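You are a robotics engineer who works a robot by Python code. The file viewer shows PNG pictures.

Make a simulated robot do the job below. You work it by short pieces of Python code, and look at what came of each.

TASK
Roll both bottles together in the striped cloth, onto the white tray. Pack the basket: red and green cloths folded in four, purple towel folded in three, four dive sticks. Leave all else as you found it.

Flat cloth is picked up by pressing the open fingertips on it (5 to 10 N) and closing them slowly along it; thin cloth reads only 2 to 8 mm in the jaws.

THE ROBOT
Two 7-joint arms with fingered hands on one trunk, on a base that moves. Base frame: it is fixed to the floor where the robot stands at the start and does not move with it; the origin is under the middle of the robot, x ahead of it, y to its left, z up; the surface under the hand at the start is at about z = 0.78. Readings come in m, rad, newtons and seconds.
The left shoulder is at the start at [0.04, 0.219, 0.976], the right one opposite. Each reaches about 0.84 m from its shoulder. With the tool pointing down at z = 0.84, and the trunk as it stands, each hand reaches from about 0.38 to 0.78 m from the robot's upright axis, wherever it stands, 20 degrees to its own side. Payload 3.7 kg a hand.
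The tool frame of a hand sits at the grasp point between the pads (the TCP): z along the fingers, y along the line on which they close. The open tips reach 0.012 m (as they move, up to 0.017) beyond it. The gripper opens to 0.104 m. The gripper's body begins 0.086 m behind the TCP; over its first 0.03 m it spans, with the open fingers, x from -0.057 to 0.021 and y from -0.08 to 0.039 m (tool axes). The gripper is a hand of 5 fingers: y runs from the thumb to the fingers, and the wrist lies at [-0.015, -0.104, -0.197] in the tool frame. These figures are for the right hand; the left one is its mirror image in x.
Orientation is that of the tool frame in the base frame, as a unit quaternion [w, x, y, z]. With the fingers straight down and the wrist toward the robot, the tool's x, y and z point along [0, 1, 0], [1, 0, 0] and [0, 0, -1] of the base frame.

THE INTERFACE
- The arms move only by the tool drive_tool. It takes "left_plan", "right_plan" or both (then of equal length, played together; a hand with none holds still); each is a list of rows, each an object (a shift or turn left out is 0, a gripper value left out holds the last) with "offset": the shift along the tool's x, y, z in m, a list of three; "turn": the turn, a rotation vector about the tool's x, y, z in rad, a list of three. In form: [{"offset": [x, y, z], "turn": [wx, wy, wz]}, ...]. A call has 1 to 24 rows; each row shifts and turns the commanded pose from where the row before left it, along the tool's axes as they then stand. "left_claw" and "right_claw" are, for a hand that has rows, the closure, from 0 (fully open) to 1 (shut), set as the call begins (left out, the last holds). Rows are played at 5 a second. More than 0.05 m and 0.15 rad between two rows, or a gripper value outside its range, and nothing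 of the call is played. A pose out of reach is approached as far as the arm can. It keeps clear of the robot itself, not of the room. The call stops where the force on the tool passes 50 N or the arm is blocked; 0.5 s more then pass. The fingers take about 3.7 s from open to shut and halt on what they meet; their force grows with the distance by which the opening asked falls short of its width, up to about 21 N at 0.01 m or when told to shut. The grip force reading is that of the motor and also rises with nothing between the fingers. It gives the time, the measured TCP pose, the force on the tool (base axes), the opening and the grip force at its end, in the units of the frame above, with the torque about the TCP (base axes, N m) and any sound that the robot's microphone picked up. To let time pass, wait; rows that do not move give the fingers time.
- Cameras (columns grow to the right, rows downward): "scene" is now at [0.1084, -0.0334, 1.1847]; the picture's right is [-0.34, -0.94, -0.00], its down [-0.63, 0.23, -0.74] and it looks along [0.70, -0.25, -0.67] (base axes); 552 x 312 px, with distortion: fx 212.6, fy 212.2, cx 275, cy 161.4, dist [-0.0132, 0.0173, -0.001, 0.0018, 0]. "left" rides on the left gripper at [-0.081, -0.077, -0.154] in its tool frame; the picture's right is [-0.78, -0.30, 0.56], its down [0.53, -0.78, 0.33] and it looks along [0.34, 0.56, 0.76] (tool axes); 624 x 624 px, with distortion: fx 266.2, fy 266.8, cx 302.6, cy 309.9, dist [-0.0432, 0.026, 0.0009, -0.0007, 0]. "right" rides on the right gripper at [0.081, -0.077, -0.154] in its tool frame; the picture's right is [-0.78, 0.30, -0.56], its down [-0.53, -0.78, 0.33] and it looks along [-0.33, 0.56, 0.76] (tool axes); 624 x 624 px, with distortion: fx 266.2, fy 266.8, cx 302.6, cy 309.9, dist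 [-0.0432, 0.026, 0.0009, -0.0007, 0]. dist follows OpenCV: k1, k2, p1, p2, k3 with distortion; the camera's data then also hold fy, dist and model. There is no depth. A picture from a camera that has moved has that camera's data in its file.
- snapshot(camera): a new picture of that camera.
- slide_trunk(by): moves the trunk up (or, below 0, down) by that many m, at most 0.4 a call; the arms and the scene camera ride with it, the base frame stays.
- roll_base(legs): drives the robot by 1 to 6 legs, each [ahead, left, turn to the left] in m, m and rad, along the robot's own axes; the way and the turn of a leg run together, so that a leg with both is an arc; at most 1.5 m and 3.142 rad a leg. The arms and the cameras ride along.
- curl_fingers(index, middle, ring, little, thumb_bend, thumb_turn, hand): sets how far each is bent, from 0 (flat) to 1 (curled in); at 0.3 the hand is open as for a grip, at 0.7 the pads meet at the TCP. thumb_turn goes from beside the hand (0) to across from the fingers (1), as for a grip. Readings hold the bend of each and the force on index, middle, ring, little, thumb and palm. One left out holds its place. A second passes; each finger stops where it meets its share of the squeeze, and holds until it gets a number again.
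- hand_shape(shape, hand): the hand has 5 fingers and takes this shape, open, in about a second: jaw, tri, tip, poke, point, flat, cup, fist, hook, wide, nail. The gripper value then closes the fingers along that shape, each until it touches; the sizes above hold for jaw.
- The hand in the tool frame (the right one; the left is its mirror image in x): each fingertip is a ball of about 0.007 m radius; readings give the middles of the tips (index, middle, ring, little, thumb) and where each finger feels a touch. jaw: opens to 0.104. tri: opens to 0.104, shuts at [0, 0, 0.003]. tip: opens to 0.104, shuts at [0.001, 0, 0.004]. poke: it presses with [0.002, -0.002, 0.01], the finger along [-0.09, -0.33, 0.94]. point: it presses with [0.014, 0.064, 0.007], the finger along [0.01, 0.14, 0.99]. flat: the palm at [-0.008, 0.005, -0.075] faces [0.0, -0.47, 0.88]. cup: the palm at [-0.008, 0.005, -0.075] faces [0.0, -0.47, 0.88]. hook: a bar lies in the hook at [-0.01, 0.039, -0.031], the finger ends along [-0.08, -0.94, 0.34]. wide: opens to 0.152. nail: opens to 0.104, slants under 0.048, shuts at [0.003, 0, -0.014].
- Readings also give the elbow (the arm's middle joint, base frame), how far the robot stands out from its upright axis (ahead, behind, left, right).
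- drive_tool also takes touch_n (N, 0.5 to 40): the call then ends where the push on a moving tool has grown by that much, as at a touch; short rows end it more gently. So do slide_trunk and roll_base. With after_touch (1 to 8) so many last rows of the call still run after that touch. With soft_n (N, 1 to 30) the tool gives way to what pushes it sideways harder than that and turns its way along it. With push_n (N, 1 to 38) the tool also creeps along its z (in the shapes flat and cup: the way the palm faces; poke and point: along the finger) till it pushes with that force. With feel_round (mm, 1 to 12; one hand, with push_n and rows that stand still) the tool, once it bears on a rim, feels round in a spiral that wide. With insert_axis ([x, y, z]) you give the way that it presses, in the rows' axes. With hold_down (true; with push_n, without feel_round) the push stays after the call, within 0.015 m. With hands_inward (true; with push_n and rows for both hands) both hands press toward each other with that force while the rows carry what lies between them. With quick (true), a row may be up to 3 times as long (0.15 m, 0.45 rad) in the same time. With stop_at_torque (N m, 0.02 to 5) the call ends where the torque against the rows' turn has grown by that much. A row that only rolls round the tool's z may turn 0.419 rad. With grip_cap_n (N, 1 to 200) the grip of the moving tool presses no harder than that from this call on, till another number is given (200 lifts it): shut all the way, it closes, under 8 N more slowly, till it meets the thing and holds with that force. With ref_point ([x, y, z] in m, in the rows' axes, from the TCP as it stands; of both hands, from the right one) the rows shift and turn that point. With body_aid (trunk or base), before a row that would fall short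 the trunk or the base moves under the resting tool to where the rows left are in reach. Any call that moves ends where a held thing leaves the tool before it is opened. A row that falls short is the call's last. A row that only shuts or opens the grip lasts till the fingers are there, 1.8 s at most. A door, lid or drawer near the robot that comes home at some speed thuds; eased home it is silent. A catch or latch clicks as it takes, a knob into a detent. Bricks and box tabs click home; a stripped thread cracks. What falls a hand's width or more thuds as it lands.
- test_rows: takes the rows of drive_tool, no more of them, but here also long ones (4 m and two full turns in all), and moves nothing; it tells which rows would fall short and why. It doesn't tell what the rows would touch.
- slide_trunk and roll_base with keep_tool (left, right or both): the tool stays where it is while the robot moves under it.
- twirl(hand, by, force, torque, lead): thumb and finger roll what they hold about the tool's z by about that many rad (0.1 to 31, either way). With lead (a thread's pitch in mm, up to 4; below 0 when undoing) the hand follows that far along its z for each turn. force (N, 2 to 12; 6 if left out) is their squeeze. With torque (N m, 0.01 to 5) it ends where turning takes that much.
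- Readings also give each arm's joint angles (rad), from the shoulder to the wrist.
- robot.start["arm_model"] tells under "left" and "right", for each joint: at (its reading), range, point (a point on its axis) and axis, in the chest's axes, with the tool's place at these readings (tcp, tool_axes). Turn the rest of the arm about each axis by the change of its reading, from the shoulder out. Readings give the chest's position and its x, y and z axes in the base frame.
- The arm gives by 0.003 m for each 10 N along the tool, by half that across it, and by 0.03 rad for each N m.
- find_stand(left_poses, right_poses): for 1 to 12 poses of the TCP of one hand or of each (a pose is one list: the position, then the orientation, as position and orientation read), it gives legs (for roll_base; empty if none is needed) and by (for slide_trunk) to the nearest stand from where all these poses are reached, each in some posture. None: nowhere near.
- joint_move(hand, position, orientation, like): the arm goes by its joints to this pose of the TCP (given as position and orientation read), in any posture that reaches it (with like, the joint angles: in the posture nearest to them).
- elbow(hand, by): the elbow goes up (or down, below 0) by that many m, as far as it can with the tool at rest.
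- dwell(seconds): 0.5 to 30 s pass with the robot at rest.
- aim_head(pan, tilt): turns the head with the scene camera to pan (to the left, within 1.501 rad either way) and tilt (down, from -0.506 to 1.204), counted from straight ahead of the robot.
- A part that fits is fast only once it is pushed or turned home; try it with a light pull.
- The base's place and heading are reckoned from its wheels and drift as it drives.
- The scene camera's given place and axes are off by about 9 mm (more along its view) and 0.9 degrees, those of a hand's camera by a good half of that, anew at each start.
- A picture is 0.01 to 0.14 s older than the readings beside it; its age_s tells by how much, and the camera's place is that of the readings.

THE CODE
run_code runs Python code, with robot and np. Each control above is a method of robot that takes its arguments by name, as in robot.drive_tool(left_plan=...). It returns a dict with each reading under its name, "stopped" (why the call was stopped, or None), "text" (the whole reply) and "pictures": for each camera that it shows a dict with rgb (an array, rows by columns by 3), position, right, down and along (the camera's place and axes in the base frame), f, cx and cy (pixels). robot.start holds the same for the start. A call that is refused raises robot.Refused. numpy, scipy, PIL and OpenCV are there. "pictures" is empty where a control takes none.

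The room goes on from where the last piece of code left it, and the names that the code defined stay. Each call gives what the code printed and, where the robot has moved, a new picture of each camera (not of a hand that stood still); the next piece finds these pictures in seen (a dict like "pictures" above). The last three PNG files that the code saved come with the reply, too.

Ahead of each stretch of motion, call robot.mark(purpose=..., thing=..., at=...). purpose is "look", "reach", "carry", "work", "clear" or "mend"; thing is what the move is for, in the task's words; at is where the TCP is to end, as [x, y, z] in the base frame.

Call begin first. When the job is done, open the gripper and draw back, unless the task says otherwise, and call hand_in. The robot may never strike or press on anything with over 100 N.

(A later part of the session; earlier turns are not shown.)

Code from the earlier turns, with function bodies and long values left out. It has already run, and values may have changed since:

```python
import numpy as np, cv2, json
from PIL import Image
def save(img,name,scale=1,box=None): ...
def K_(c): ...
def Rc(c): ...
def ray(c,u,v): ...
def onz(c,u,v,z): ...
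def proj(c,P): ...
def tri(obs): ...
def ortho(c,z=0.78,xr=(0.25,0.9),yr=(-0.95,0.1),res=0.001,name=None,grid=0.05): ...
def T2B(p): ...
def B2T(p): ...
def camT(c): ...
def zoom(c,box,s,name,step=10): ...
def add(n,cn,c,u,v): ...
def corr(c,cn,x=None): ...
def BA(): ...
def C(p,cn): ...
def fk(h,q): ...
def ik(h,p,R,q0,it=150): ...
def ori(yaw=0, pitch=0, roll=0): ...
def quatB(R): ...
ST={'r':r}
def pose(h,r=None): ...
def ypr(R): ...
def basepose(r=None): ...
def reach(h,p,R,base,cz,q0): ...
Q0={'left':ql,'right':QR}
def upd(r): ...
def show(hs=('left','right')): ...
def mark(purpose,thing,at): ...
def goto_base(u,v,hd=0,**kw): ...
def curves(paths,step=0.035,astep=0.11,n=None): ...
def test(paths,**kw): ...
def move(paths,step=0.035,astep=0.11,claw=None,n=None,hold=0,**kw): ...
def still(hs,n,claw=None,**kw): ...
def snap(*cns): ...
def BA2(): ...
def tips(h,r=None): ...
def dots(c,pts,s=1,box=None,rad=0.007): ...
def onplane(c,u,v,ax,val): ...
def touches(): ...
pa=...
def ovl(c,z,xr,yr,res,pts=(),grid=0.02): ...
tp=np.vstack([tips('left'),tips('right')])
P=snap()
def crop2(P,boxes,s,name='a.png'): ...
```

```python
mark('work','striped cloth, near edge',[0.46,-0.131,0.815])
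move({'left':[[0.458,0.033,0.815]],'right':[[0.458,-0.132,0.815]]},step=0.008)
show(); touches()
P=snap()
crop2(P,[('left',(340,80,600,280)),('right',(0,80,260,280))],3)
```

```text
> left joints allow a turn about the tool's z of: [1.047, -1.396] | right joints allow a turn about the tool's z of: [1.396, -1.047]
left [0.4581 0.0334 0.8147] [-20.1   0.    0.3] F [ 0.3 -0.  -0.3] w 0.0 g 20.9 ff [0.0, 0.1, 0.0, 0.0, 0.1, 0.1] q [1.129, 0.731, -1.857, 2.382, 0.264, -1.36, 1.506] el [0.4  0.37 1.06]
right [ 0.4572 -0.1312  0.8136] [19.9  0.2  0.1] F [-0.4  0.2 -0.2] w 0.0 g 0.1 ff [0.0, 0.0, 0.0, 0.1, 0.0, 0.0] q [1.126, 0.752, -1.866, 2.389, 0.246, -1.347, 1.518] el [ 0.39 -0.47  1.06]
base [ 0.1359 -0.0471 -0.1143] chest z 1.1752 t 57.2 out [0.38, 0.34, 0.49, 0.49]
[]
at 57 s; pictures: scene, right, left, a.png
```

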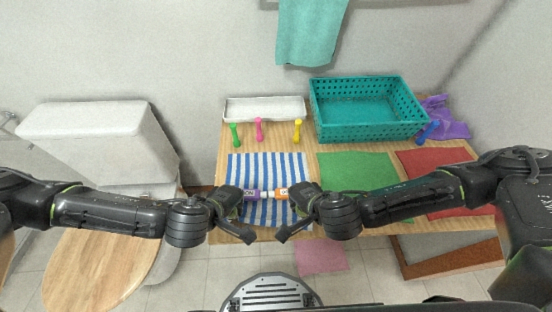

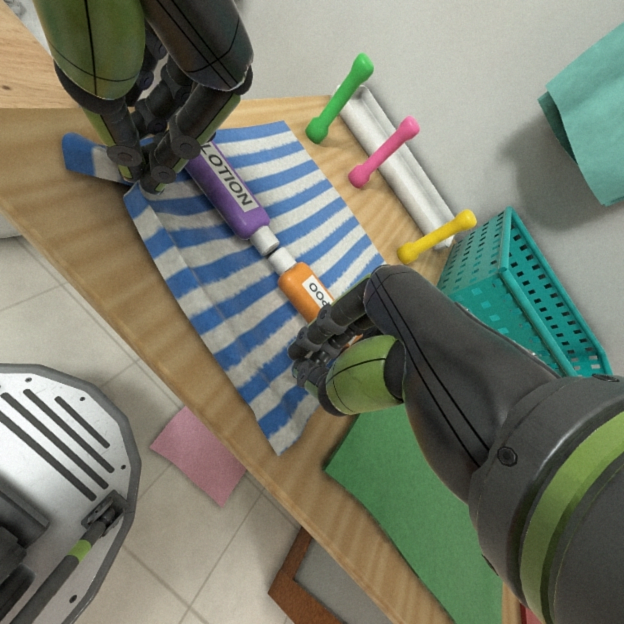

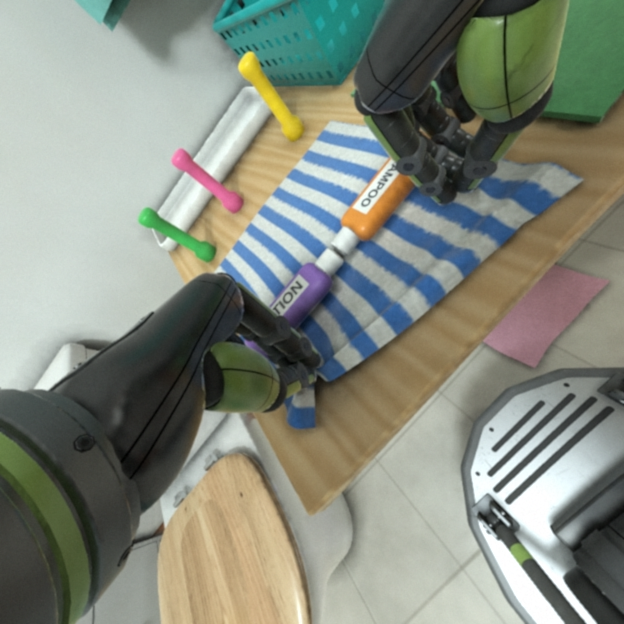

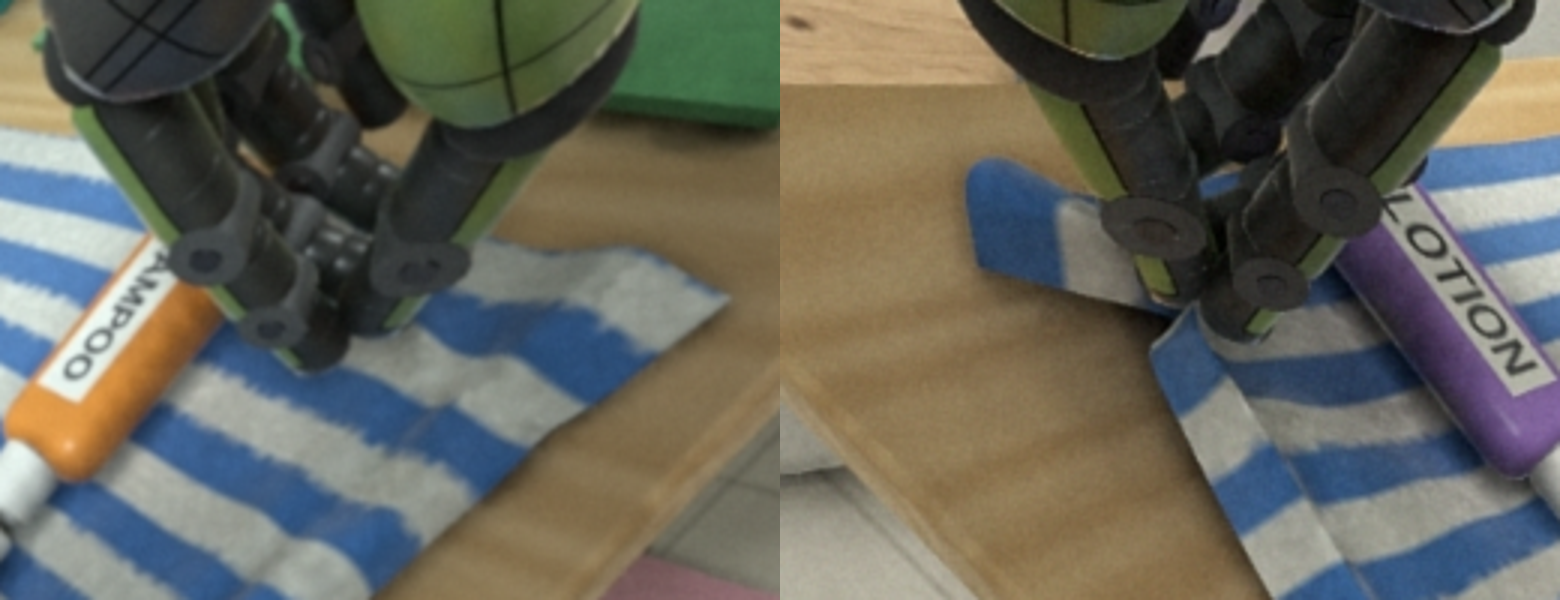

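```python
tp=np.vstack([tips('left'),tips('right')])
Image.fromarray(np.vstack([ovl(C(P,h),0.780,(0.39,0.58),(-0.22,0.12),0.0003,tp) for h in ('left','right')])).save('a.png')
print(ST['r']['left_fingertips'],ST['r']['right_fingertips'],ST['r']['left_bend'],ST['r']['right_bend'])
```

```text
[[-0.0075, 0.002, 0.0038], [0.0106, 0.0031, 0.0053], [0.0281, 0.0008, -0.0002], [0.042, 0.0015, -0.0115], [0.0008, -0.0051, 0.0032]] [[0.0073, 0.0045, 0.0049], [-0.011, 0.004, 0.0039], [-0.0277, 0.0024, 0.0009], [-0.0423, 0.0064, -0.012], [-0.0001, -0.0059, 0.0009]] [0.7, 0.71, 0.72, 0.72, 0.7, 1.0] [0.68, 0.71, 0.71, 0.71, 0.68, 1.0]
at 57 s; pictures: a.png
```

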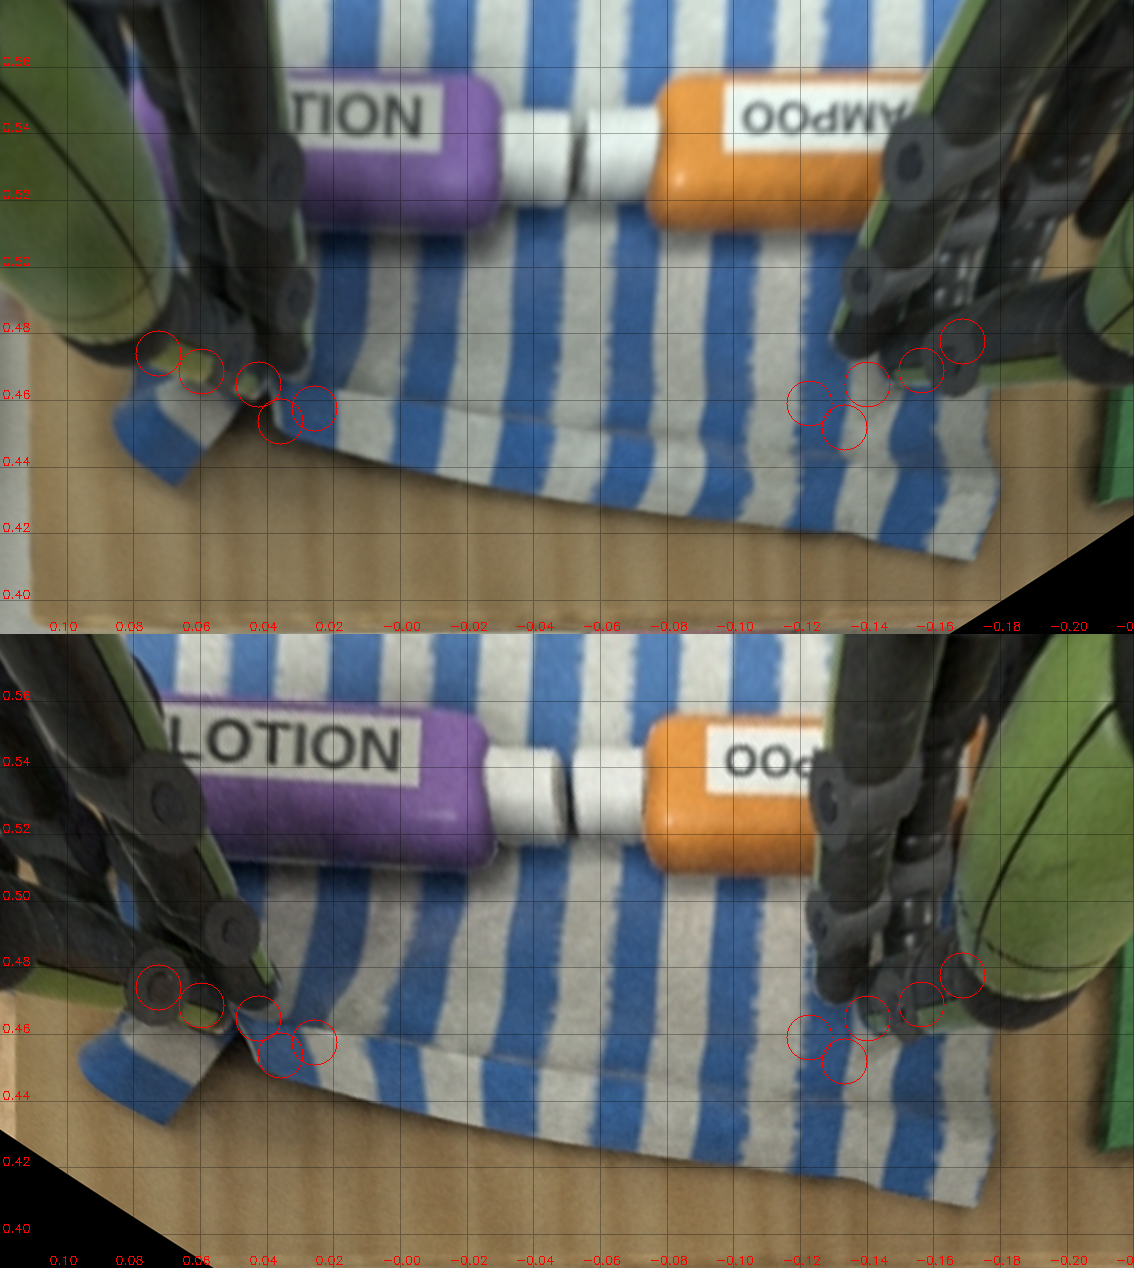

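```python
mark('mend','striped cloth, near edge',[0.447,-0.131,0.792])
move({'right':[([0.447,-0.131,0.799],ori(20,4,0))]},step=0.004,claw=0.62)
move({'right':[[0.447,-0.131,0.793]]},n=1,hold=6,push_n=8)
show(['right']); print(ST['r']['right_fingertips'])
Pa=snap('left')
still(['right'],8,claw=1,push_n=8)
show(['right']); print(ST['r']['right_fingertips'])
P=snap(); P['a']=Pa['left']
crop2(P,[('a',(340,80,600,280)),('left',(340,80,600,280))],3)
```

```text
> right joints allow a turn about the tool's z of: [0.698, -1.222]
  > right joints allow a turn about the tool's z of: [0.698, -1.222]
right [ 0.4464 -0.1305  0.7955] [19.9  3.9 -0.2] F [-0.8 -2.1  8.9] w 0.04 g 0.0 ff [0.0, 0.0, 0.0, 0.0, 1.6, 0.0] q [1.03, 0.752, -1.909, 2.384, 0.051, -1.361, 1.555] el [ 0.38 -0.47  1.04]
base [ 0.1359 -0.0471 -0.1143] chest z 1.1752 t 60.4 out [0.38, 0.34, 0.49, 0.49]
[[0.0052, 0.0257, 0.004], [-0.0114, 0.0274, 0.004], [-0.0267, 0.0272, 0.0001], [-0.0418, 0.0291, -0.0111], [-0.0011, -0.0279, 0.0031]]
  > right joints allow a turn about the tool's z of: [0.698, -1.222]
right [ 0.4464 -0.1296  0.7946] [20.   4.3 -0.1] F [-1.3 -0.1  9.8] w 0.0 g 21.1 ff [0.0, 0.0, 0.0, 0.0, 1.0, 0.0] q [1.021, 0.75, -1.909, 2.381, 0.037, -1.361, 1.557] el [ 0.38 -0.47  1.04]
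base [ 0.1359 -0.0471 -0.1143] chest z 1.1753 t 64.2 out [0.37, 0.34, 0.49, 0.49]
[[0.0047, -0.0003, 0.0036], [-0.0132, 0.0004, 0.0037], [-0.0271, -0.0007, -0.0002], [-0.0421, 0.0013, -0.012], [-0.0016, -0.0097, 0.0025]]
at 64 s; pictures: scene, right, a.png
```

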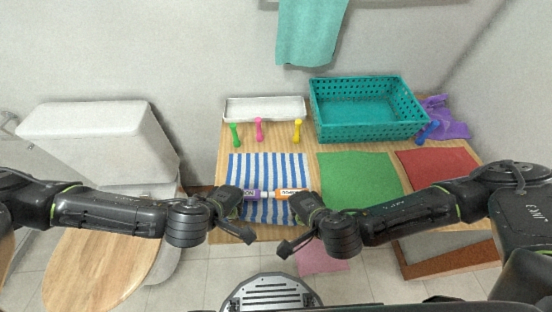

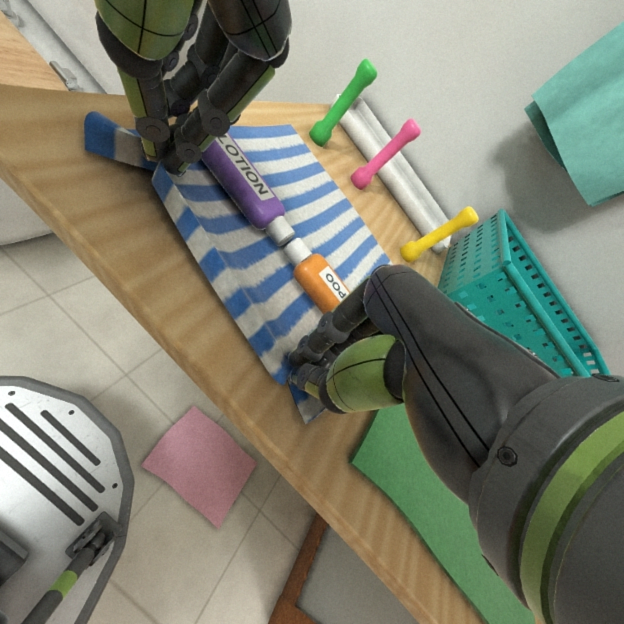

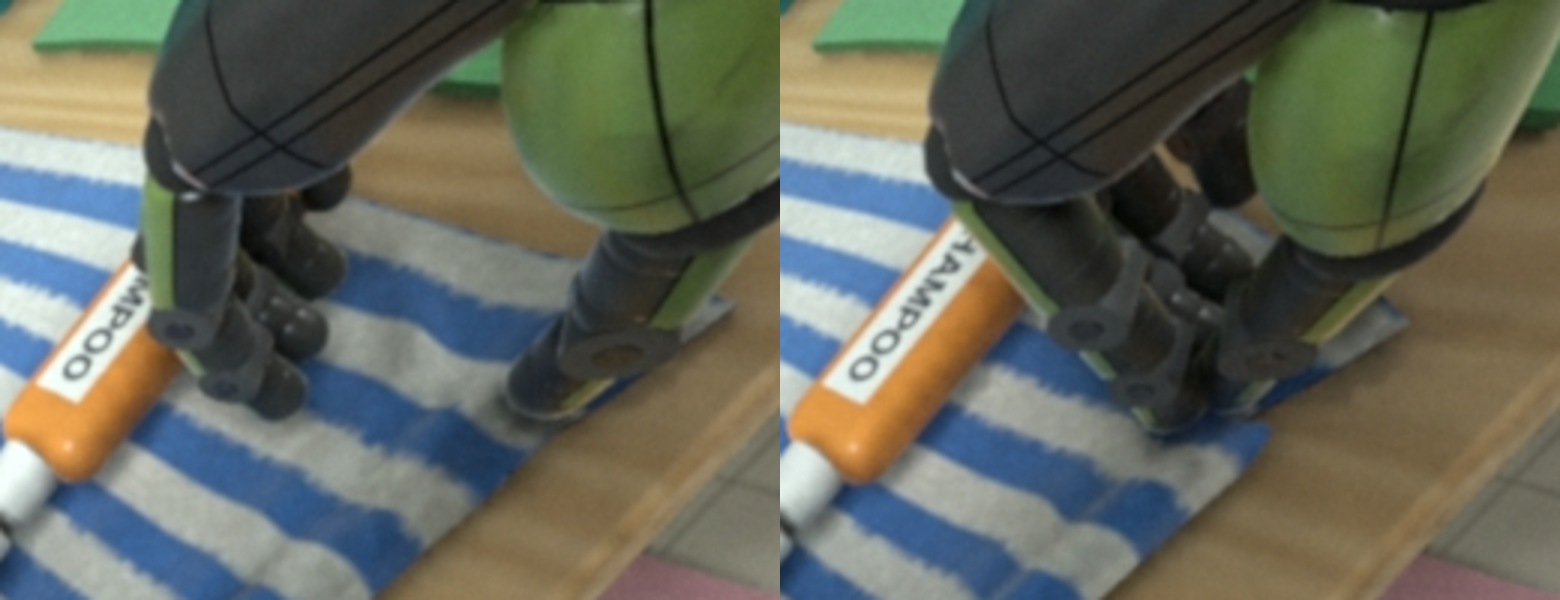

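```python
mark('work','striped cloth, near edge',[0.46,-0.131,0.815])
move({'right':[([0.460,-0.133,0.816],ori(20,0,0))]},step=0.008)
show(['right'])
P=snap()
crop2(P,[('left',(340,80,600,280)),('right',(0,80,260,280))],3)
```

```text
> right joints allow a turn about the tool's z of: [1.396, -1.047]
right [ 0.4606 -0.1341  0.8124] [20.1  0.   0.2] F [ 0.   0.3 -0.7] w 0.0 g 20.8 ff [0.1, 0.0, 0.0, 0.0, 0.0, 0.1] q [1.112, 0.766, -1.843, 2.381, 0.255, -1.33, 1.491] el [ 0.39 -0.47  1.06]
base [ 0.1359 -0.0471 -0.1143] chest z 1.1753 t 65.5 out [0.38, 0.34, 0.49, 0.49]
at 66 s; pictures: scene, right, a.png
```

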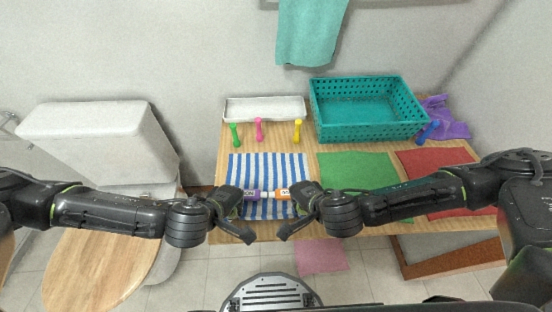

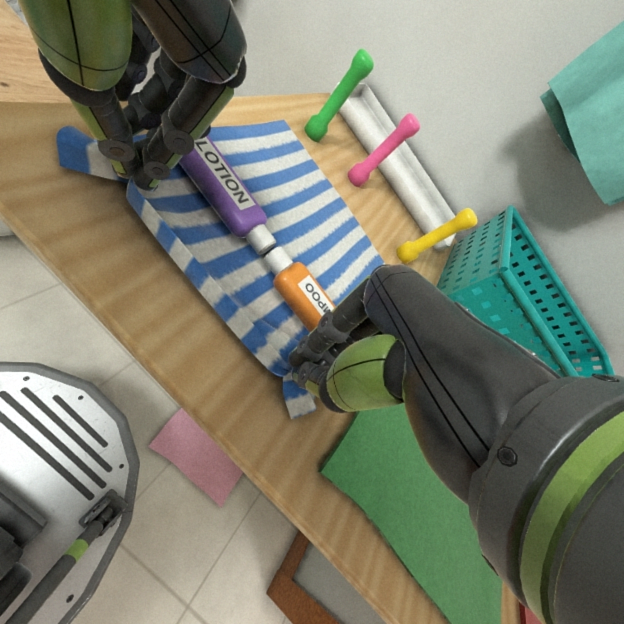

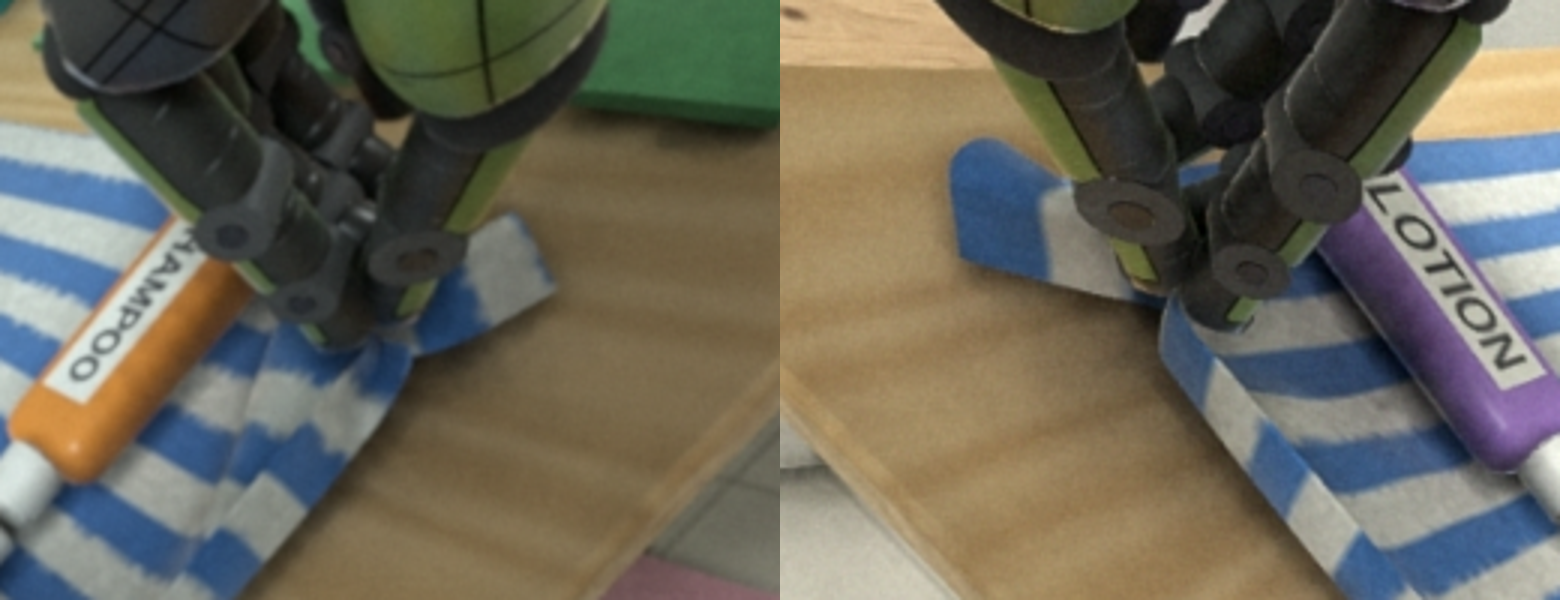

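```python
mark('work','striped cloth over the bottles',[0.56,-0.135,0.82])
def both(ws,vl,vr,yaw=20,roll=0):
    return {'left':[([u,vl,z],ori(-yaw,p,-roll)) for u,z,p in ws],'right':[([u,vr,z],ori(yaw,p,roll)) for u,z,p in ws]}
pa=both([(0.485,0.830,-4),(0.525,0.832,-10),(0.558,0.822,-16)],0.036,-0.135)
move(pa,step=0.012)
show()
P=snap()
crop2(P,[('left',(260,100,560,400)),('right',(60,100,360,400))],3)
```

```text
> left joints allow a turn about the tool's z of: [3.316, -2.443] | right joints allow a turn about the tool's z of: [2.618, -3.316]
left [0.5579 0.035  0.8218] [-20.2 -15.9  -0.2] F [ 0.2 -1.3 -0.1] w 0.0 g 20.8 ff [0.0, 0.1, 0.0, 0.1, 0.0, 0.1] q [1.335, 0.616, -1.74, 1.923, 0.942, -1.169, 1.107] el [0.44 0.34 1.11]
right [ 0.5582 -0.1349  0.8218] [ 19.7 -16.2  -0. ] F [-0.1  1.7  0.1] w 0.0 g 21.0 ff [0.0, 0.1, 0.1, 0.0, 0.1, 0.1] q [1.337, 0.634, -1.74, 1.929, 0.946, -1.171, 1.105] el [ 0.44 -0.44  1.11]
base [ 0.1359 -0.0471 -0.1143] chest z 1.1755 t 68.1 out [0.5, 0.34, 0.45, 0.46]
at 68 s; pictures: scene, right, left, a.png
```

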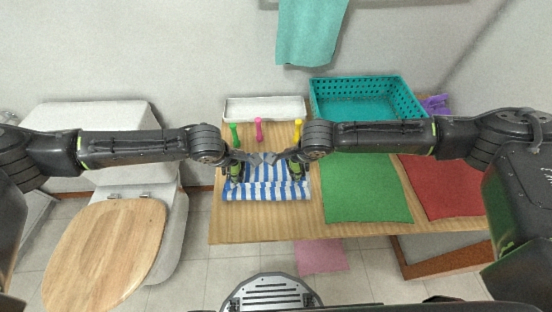

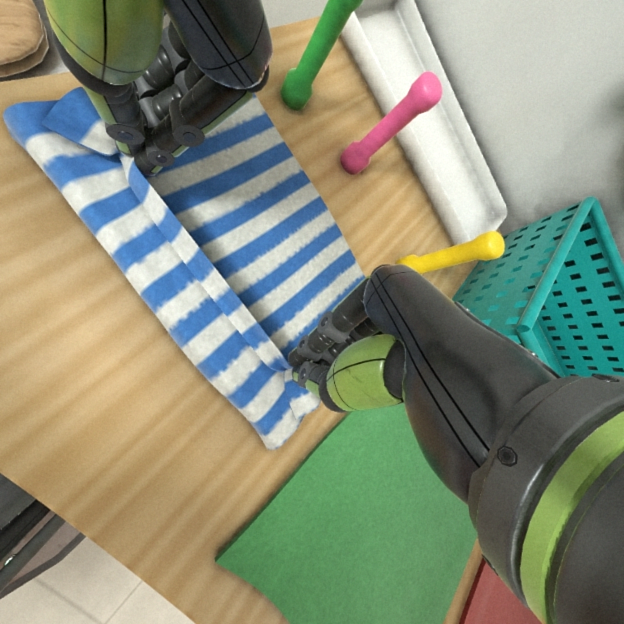

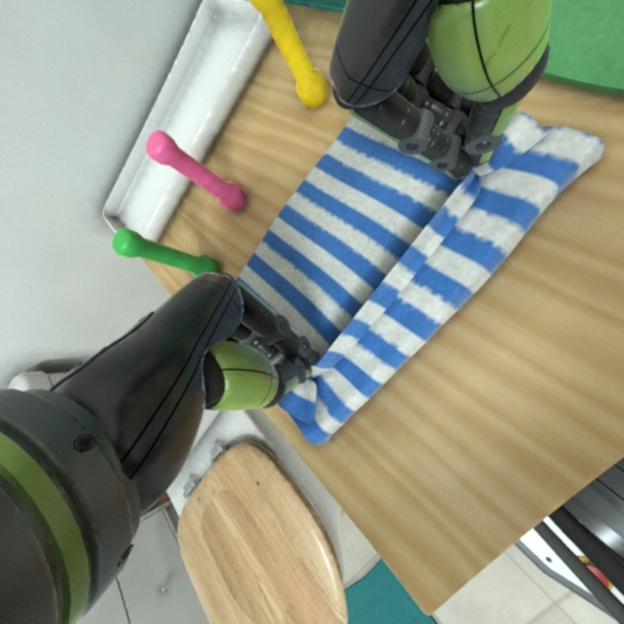

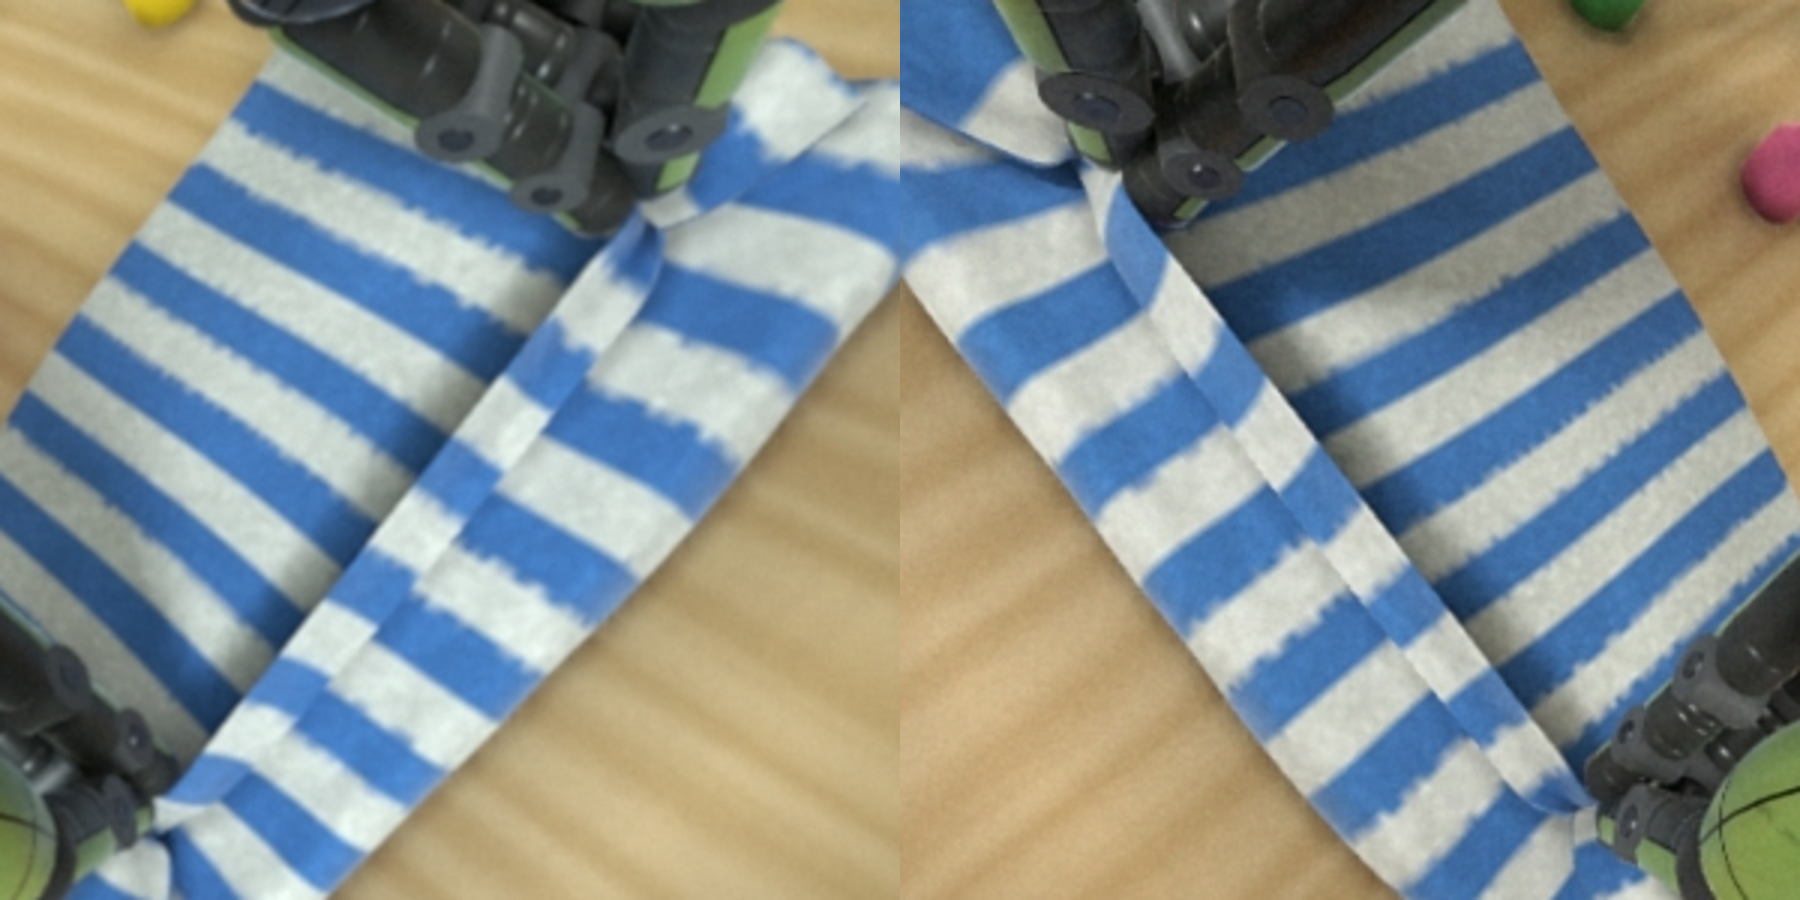

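```python
move(both([(0.566,0.810,-16),(0.566,0.799,-16)],0.034,-0.133),step=0.007)
show()
still(['left','right'],1,claw=0.75)
move(both([(0.566,0.825,-10),(0.545,0.845,0)],0.036,-0.135),step=0.015)
show()
P=snap()
crop2(P,[('left',(260,100,560,450)),('right',(40,100,340,450))],3)
Image.fromarray(np.vstack([ovl(C(P,h),0.80,(0.46,0.72),(-0.22,0.12),0.0004) for h in ('left','right')])).save('b.png')
```

```text
> left joints allow a turn about the tool's z of: [3.142, -2.443] | right joints allow a turn about the tool's z of: [2.443, -3.316]
left [0.5657 0.0345 0.799 ] [-20.  -16.1   0.3] F [ 0.3  0.2 -0.4] w 0.0 g 21.0 ff [0.0, 0.0, 0.1, 0.0, 0.0, 0.0] q [1.295, 0.588, -1.754, 1.854, 0.911, -1.136, 1.087] el [0.44 0.33 1.1 ]
right [ 0.566  -0.1339  0.8004] [ 20.2 -16.2  -0.1] F [0.6 0.  3.3] w 0.0 g 21.3 ff [0.0, 0.0, 0.0, 0.1, 0.1, 0.1] q [1.297, 0.611, -1.751, 1.861, 0.918, -1.129, 1.075] el [ 0.44 -0.43  1.1 ]
base [ 0.1359 -0.0471 -0.1143] chest z 1.1755 t 69.5 out [0.5, 0.34, 0.44, 0.45]
  > left joints allow a turn about the tool's z of: [3.142, -2.443] | right joints allow a turn about the tool's z of: [2.443, -3.316]
  > left joints allow a turn about the tool's z of: [0.873, -1.745] | right joints allow a turn about the tool's z of: [1.745, -0.873]
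left [0.5449 0.0368 0.845 ] [-19.8   0.   -0.2] F [ 0.3 -0.3 -0.8] w 0.0271 g 0.0 ff [0.0, 0.0, 0.0, 0.0, 0.0, 0.0] q [1.278, 0.74, -1.747, 2.185, 0.536, -1.182, 1.337] el [0.41 0.37 1.1 ]
right [ 0.5446 -0.1353  0.8452] [20.   0.3 -0.2] F [-0.1 -0.6  0. ] w 0.0253 g 0.0 ff [0.0, 0.1, 0.1, 0.1, 0.1, 0.0] q [1.278, 0.759, -1.752, 2.199, 0.522, -1.18, 1.335] el [ 0.41 -0.47  1.1 ]
base [ 0.1359 -0.0471 -0.1143] chest z 1.1754 t 72.2 out [0.48, 0.34, 0.48, 0.49]
at 72 s; pictures: scene, right, left, a.png, b.png
```

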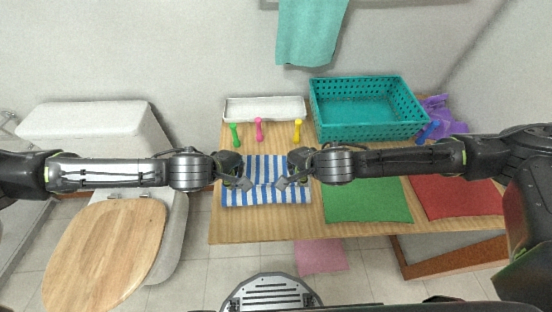

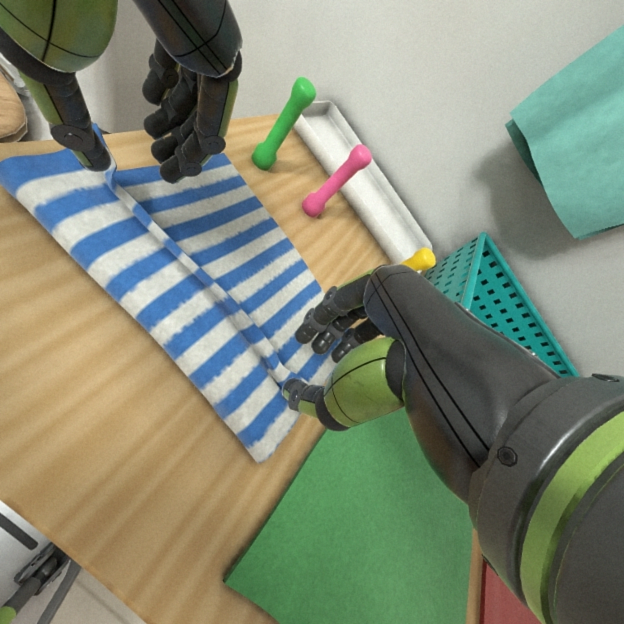

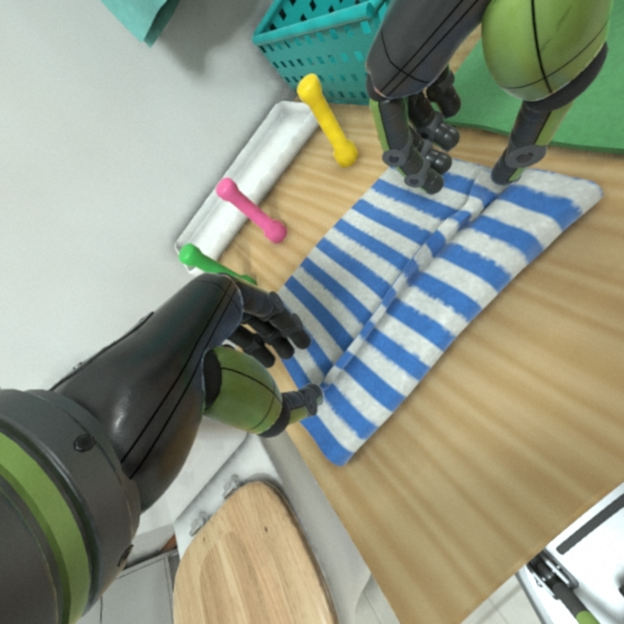

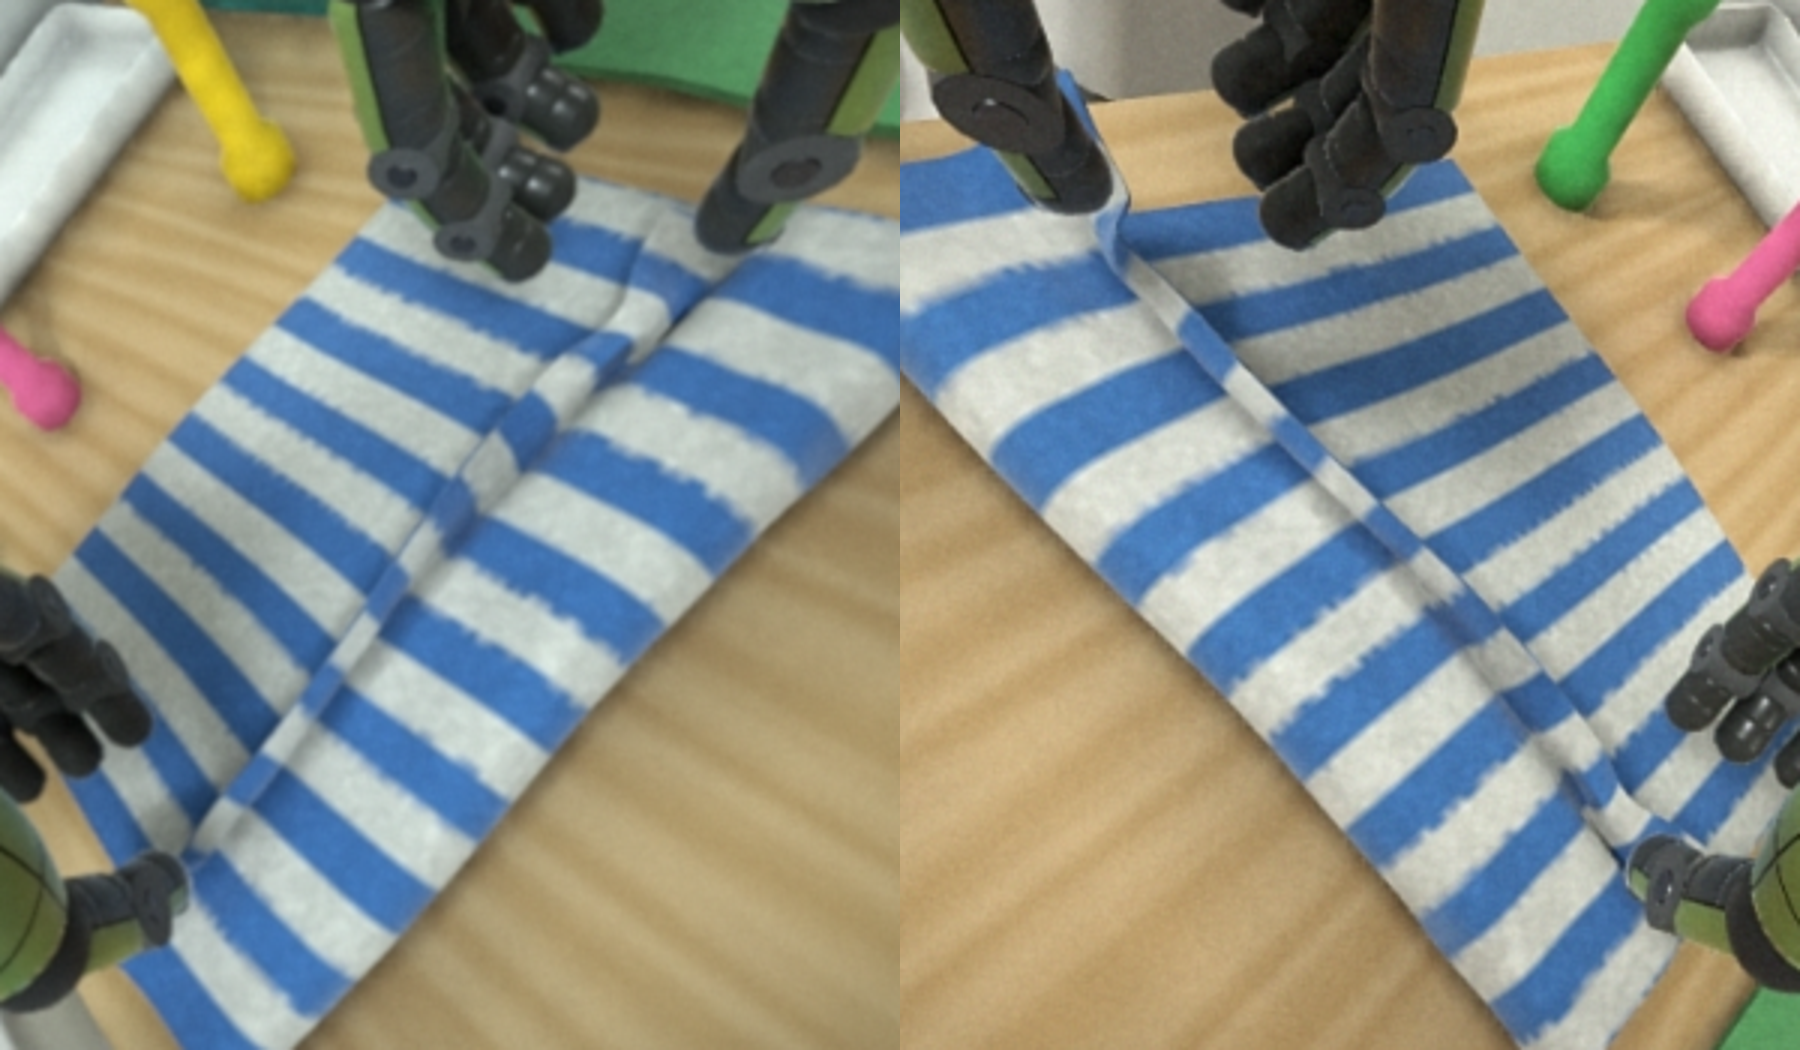

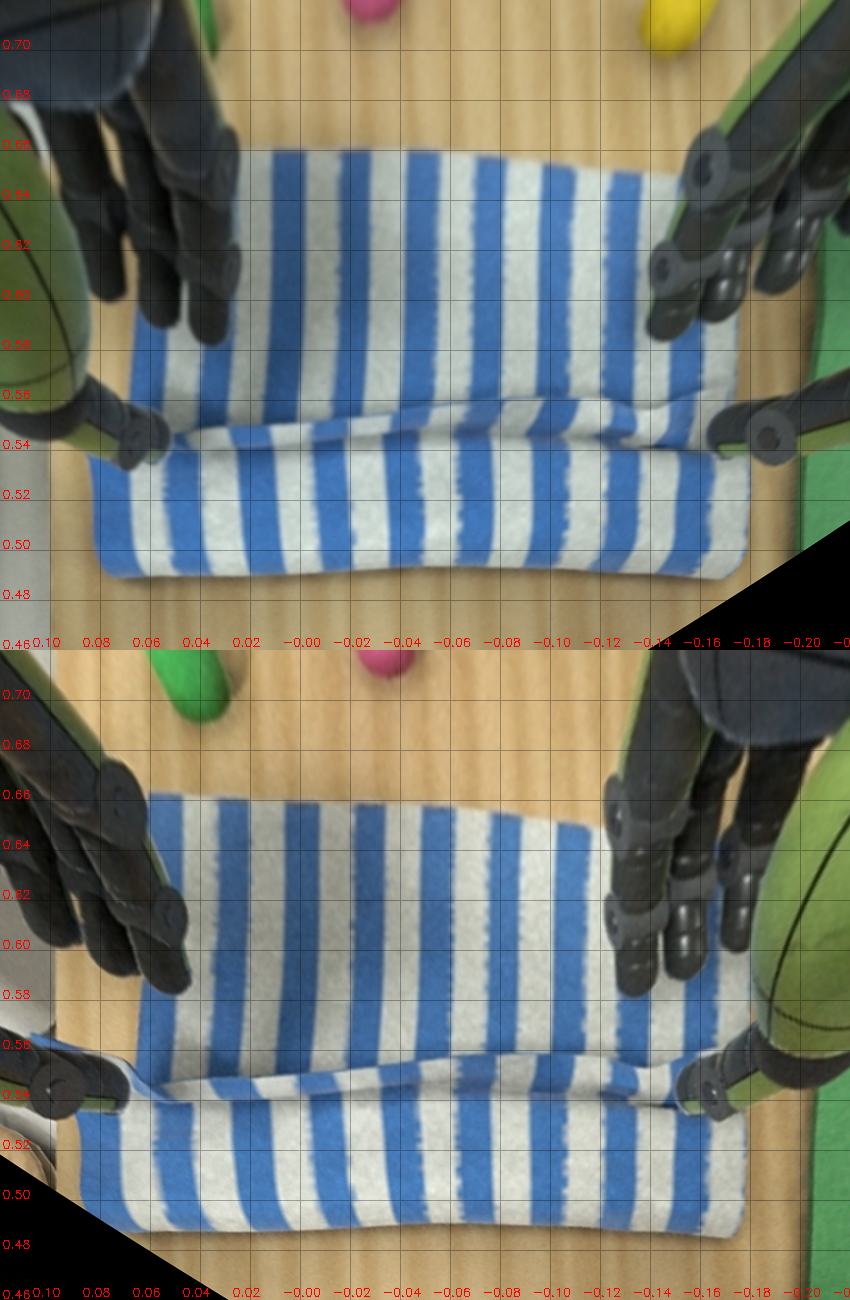

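```python
crop2(P,[('left',(250,340,370,470)),('right',(40,100,160,230))],7)
crop2(P,[('scene',(200,140,330,220))],9,'b.png')
print(tips('left'))
```

```text
[[0.5618 0.0252 0.841 ]
 [0.568  0.0403 0.8413]
 [0.5731 0.056  0.845 ]
 [0.5805 0.0702 0.857 ]
 [0.5252 0.0429 0.8422]]
at 72 s; pictures: a.png, b.png
```

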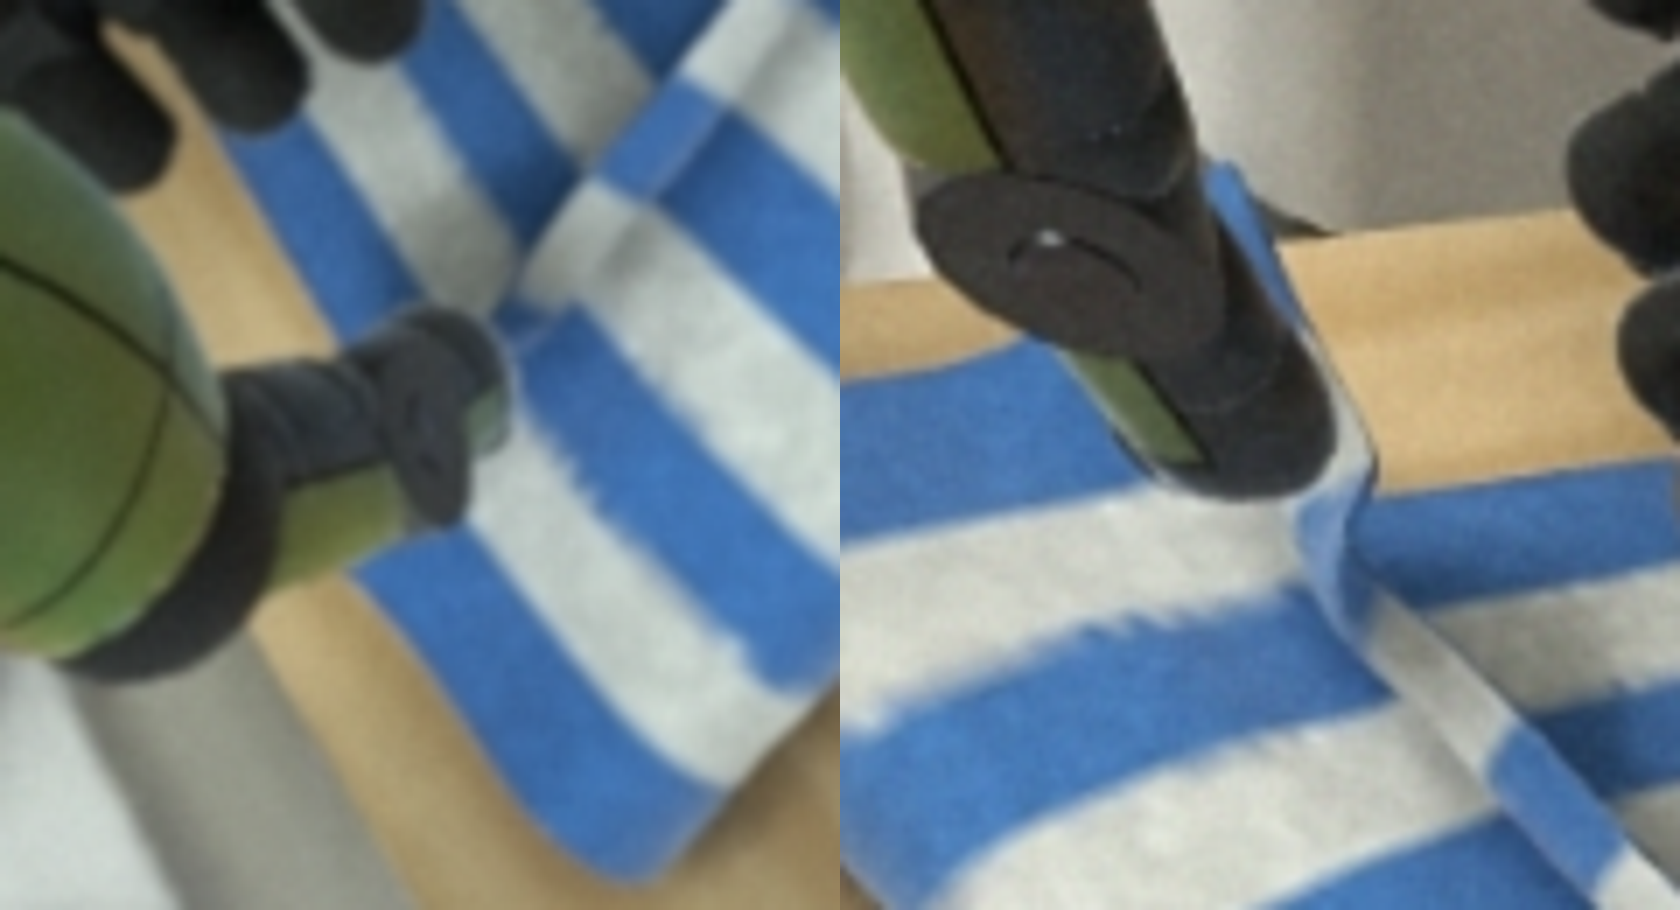

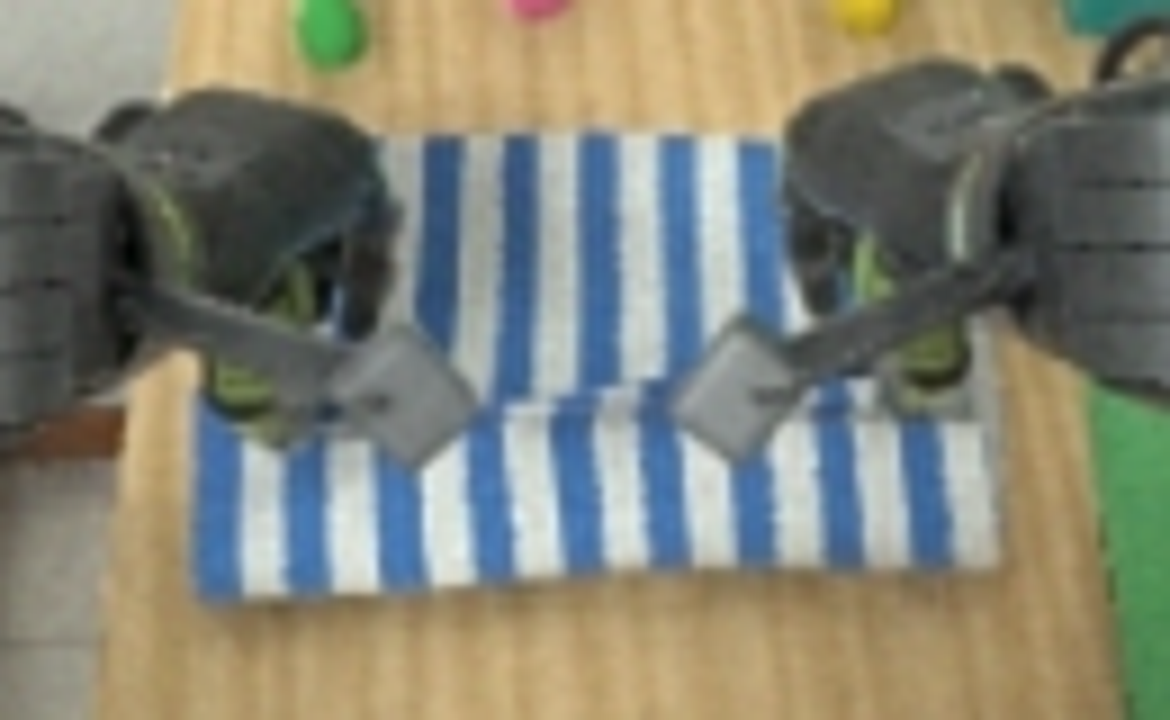

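```python
L,Rr,Sc=C(P,'left'),C(P,'right'),C(P,'scene')
print('hem near thumb',tri([(L,325,386),(Rr,111,180)]),'stripe',tri([(L,335,365),(Rr,117.5,185)]))
for z in (0.80,0.81,0.82,0.83,0.84): print(z,onz(Rr,95.5,124,z),onz(Rr,115,165,z),proj(L,onz(Rr,95.5,124,z)),proj(L,onz(Rr,115,165,z)))
def flatpose(h,utip,v,zc,tilt=8,yaw=20):
    # pose of the flat hand whose fingertip underside is at (utip,v,zc)
    s=1 if h=='right' else -1
    R=ori(s*yaw,28-tilt,0); tip=np.array([-0.012*s,0.100,-0.015])
    return np.array([utip,v,zc])-R@tip,R
for bu in (0.136,0.08,0.04,0.0):
    print(bu,[(round(reach('right',*flatpose('right',ut,-0.11,0.81),[bu,-0.047,0],1.175,Q0['right'])[1],3)) for ut in (0.45,0.53,0.68)], reach('right',*flatpose('right',0.45,-0.11,0.81),[bu,-0.047,0],1.175,Q0['right']))
```

```text
hem near thumb (array([0.528 , 0.0374, 0.8307]), [0.0005326104607421445, 0.0005326104607419402]) stripe (array([0.5177, 0.0153, 0.8571]), [0.0013677708504215512, 0.0013677708504216928])
0.8 [0.5663 0.1069 0.8   ] [0.5554 0.0707 0.8   ] [[268.4474 412.9067]] [[299.1564 394.0154]]
0.81 [0.5601 0.0974 0.81  ] [0.5497 0.0629 0.81  ] [[270.9229 410.4472]] [[301.8253 391.3806]]
0.82 [0.5539 0.0878 0.82  ] [0.5441 0.0552 0.82  ] [[273.6844 407.703 ]] [[304.8023 388.4404]]
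0.83 [0.5477 0.0783 0.83  ] [0.5384 0.0475 0.83  ] [[276.7845 404.6214]] [[308.1437 385.1387]]
0.84 [0.5415 0.0688 0.84  ] [0.5328 0.0398 0.84  ] [[280.2894 401.1363]] [[311.9207 381.4045]]
0.136 [np.float64(0.0), np.float64(0.0), np.float64(0.0)] (array([ 0.9133,  0.5581, -2.4466,  2.343 , -0.6621, -1.7142,  1.9431]), np.float64(5.048046960801016e-05), array([ 0.3843, -0.4219,  0.9956]), array([ 0.2119, -0.1999,  0.9114]))
0.08 [np.float64(0.0), np.float64(0.0), np.float64(0.0)] (array([ 0.9369,  0.6841, -2.2494,  2.2953, -0.5748, -1.472 ,  1.8635]), np.float64(2.523128721865069e-06), array([ 0.3179, -0.4532,  1.0149]), array([ 0.2119, -0.1999,  0.9114]))
0.04 [np.float64(0.0), np.float64(0.0), np.float64(0.0)] (array([ 0.9536,  0.7282, -2.1302,  2.2382, -0.4956, -1.3297,  1.8198]), np.float64(4.610152452507758e-05), array([ 0.2754, -0.4632,  1.0242]), array([ 0.2119, -0.1999,  0.9114]))
0.0 [np.float64(0.0), np.float64(0.0), np.float64(0.0)] (array([ 0.9693,  0.7463, -2.0269,  2.1635, -0.4149, -1.2034,  1.7782]), np.float64(3.827523773990847e-06), array([ 0.2364, -0.4669,  1.0305]), array([ 0.2119, -0.1999,  0.9114]))
at 72 s; pictures: none, as the robot has not moved
```

```python
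mark('mend','striped cloth, flap end',[0.605,0.037,0.805])
move({'left':[[0.572,0.037,0.832],[0.592,0.037,0.808],[0.612,0.037,0.803],[0.622,0.037,0.825]]},step=0.012)
show(['left'])
P=snap()
crop2(P,[('left',(240,280,480,520)),('right',(20,40,340,360))],3)
```

```text
> left joints allow a turn about the tool's z of: [0.524, -2.269]
left [0.6217 0.0369 0.8255] [-19.8  -0.1  -0.2] F [ 0.3  0.5 -0.3] w 0.0271 g 0.1 ff [0.0, 0.0, 0.0, 0.0, 0.0, 0.0] q [1.293, 0.661, -1.735, 1.881, 0.641, -0.995, 1.183] el [0.43 0.35 1.1 ]
base [ 0.1359 -0.0471 -0.1143] chest z 1.1757 t 74.6 out [0.55, 0.33, 0.46, 0.49]
at 75 s; pictures: scene, left, a.png
```

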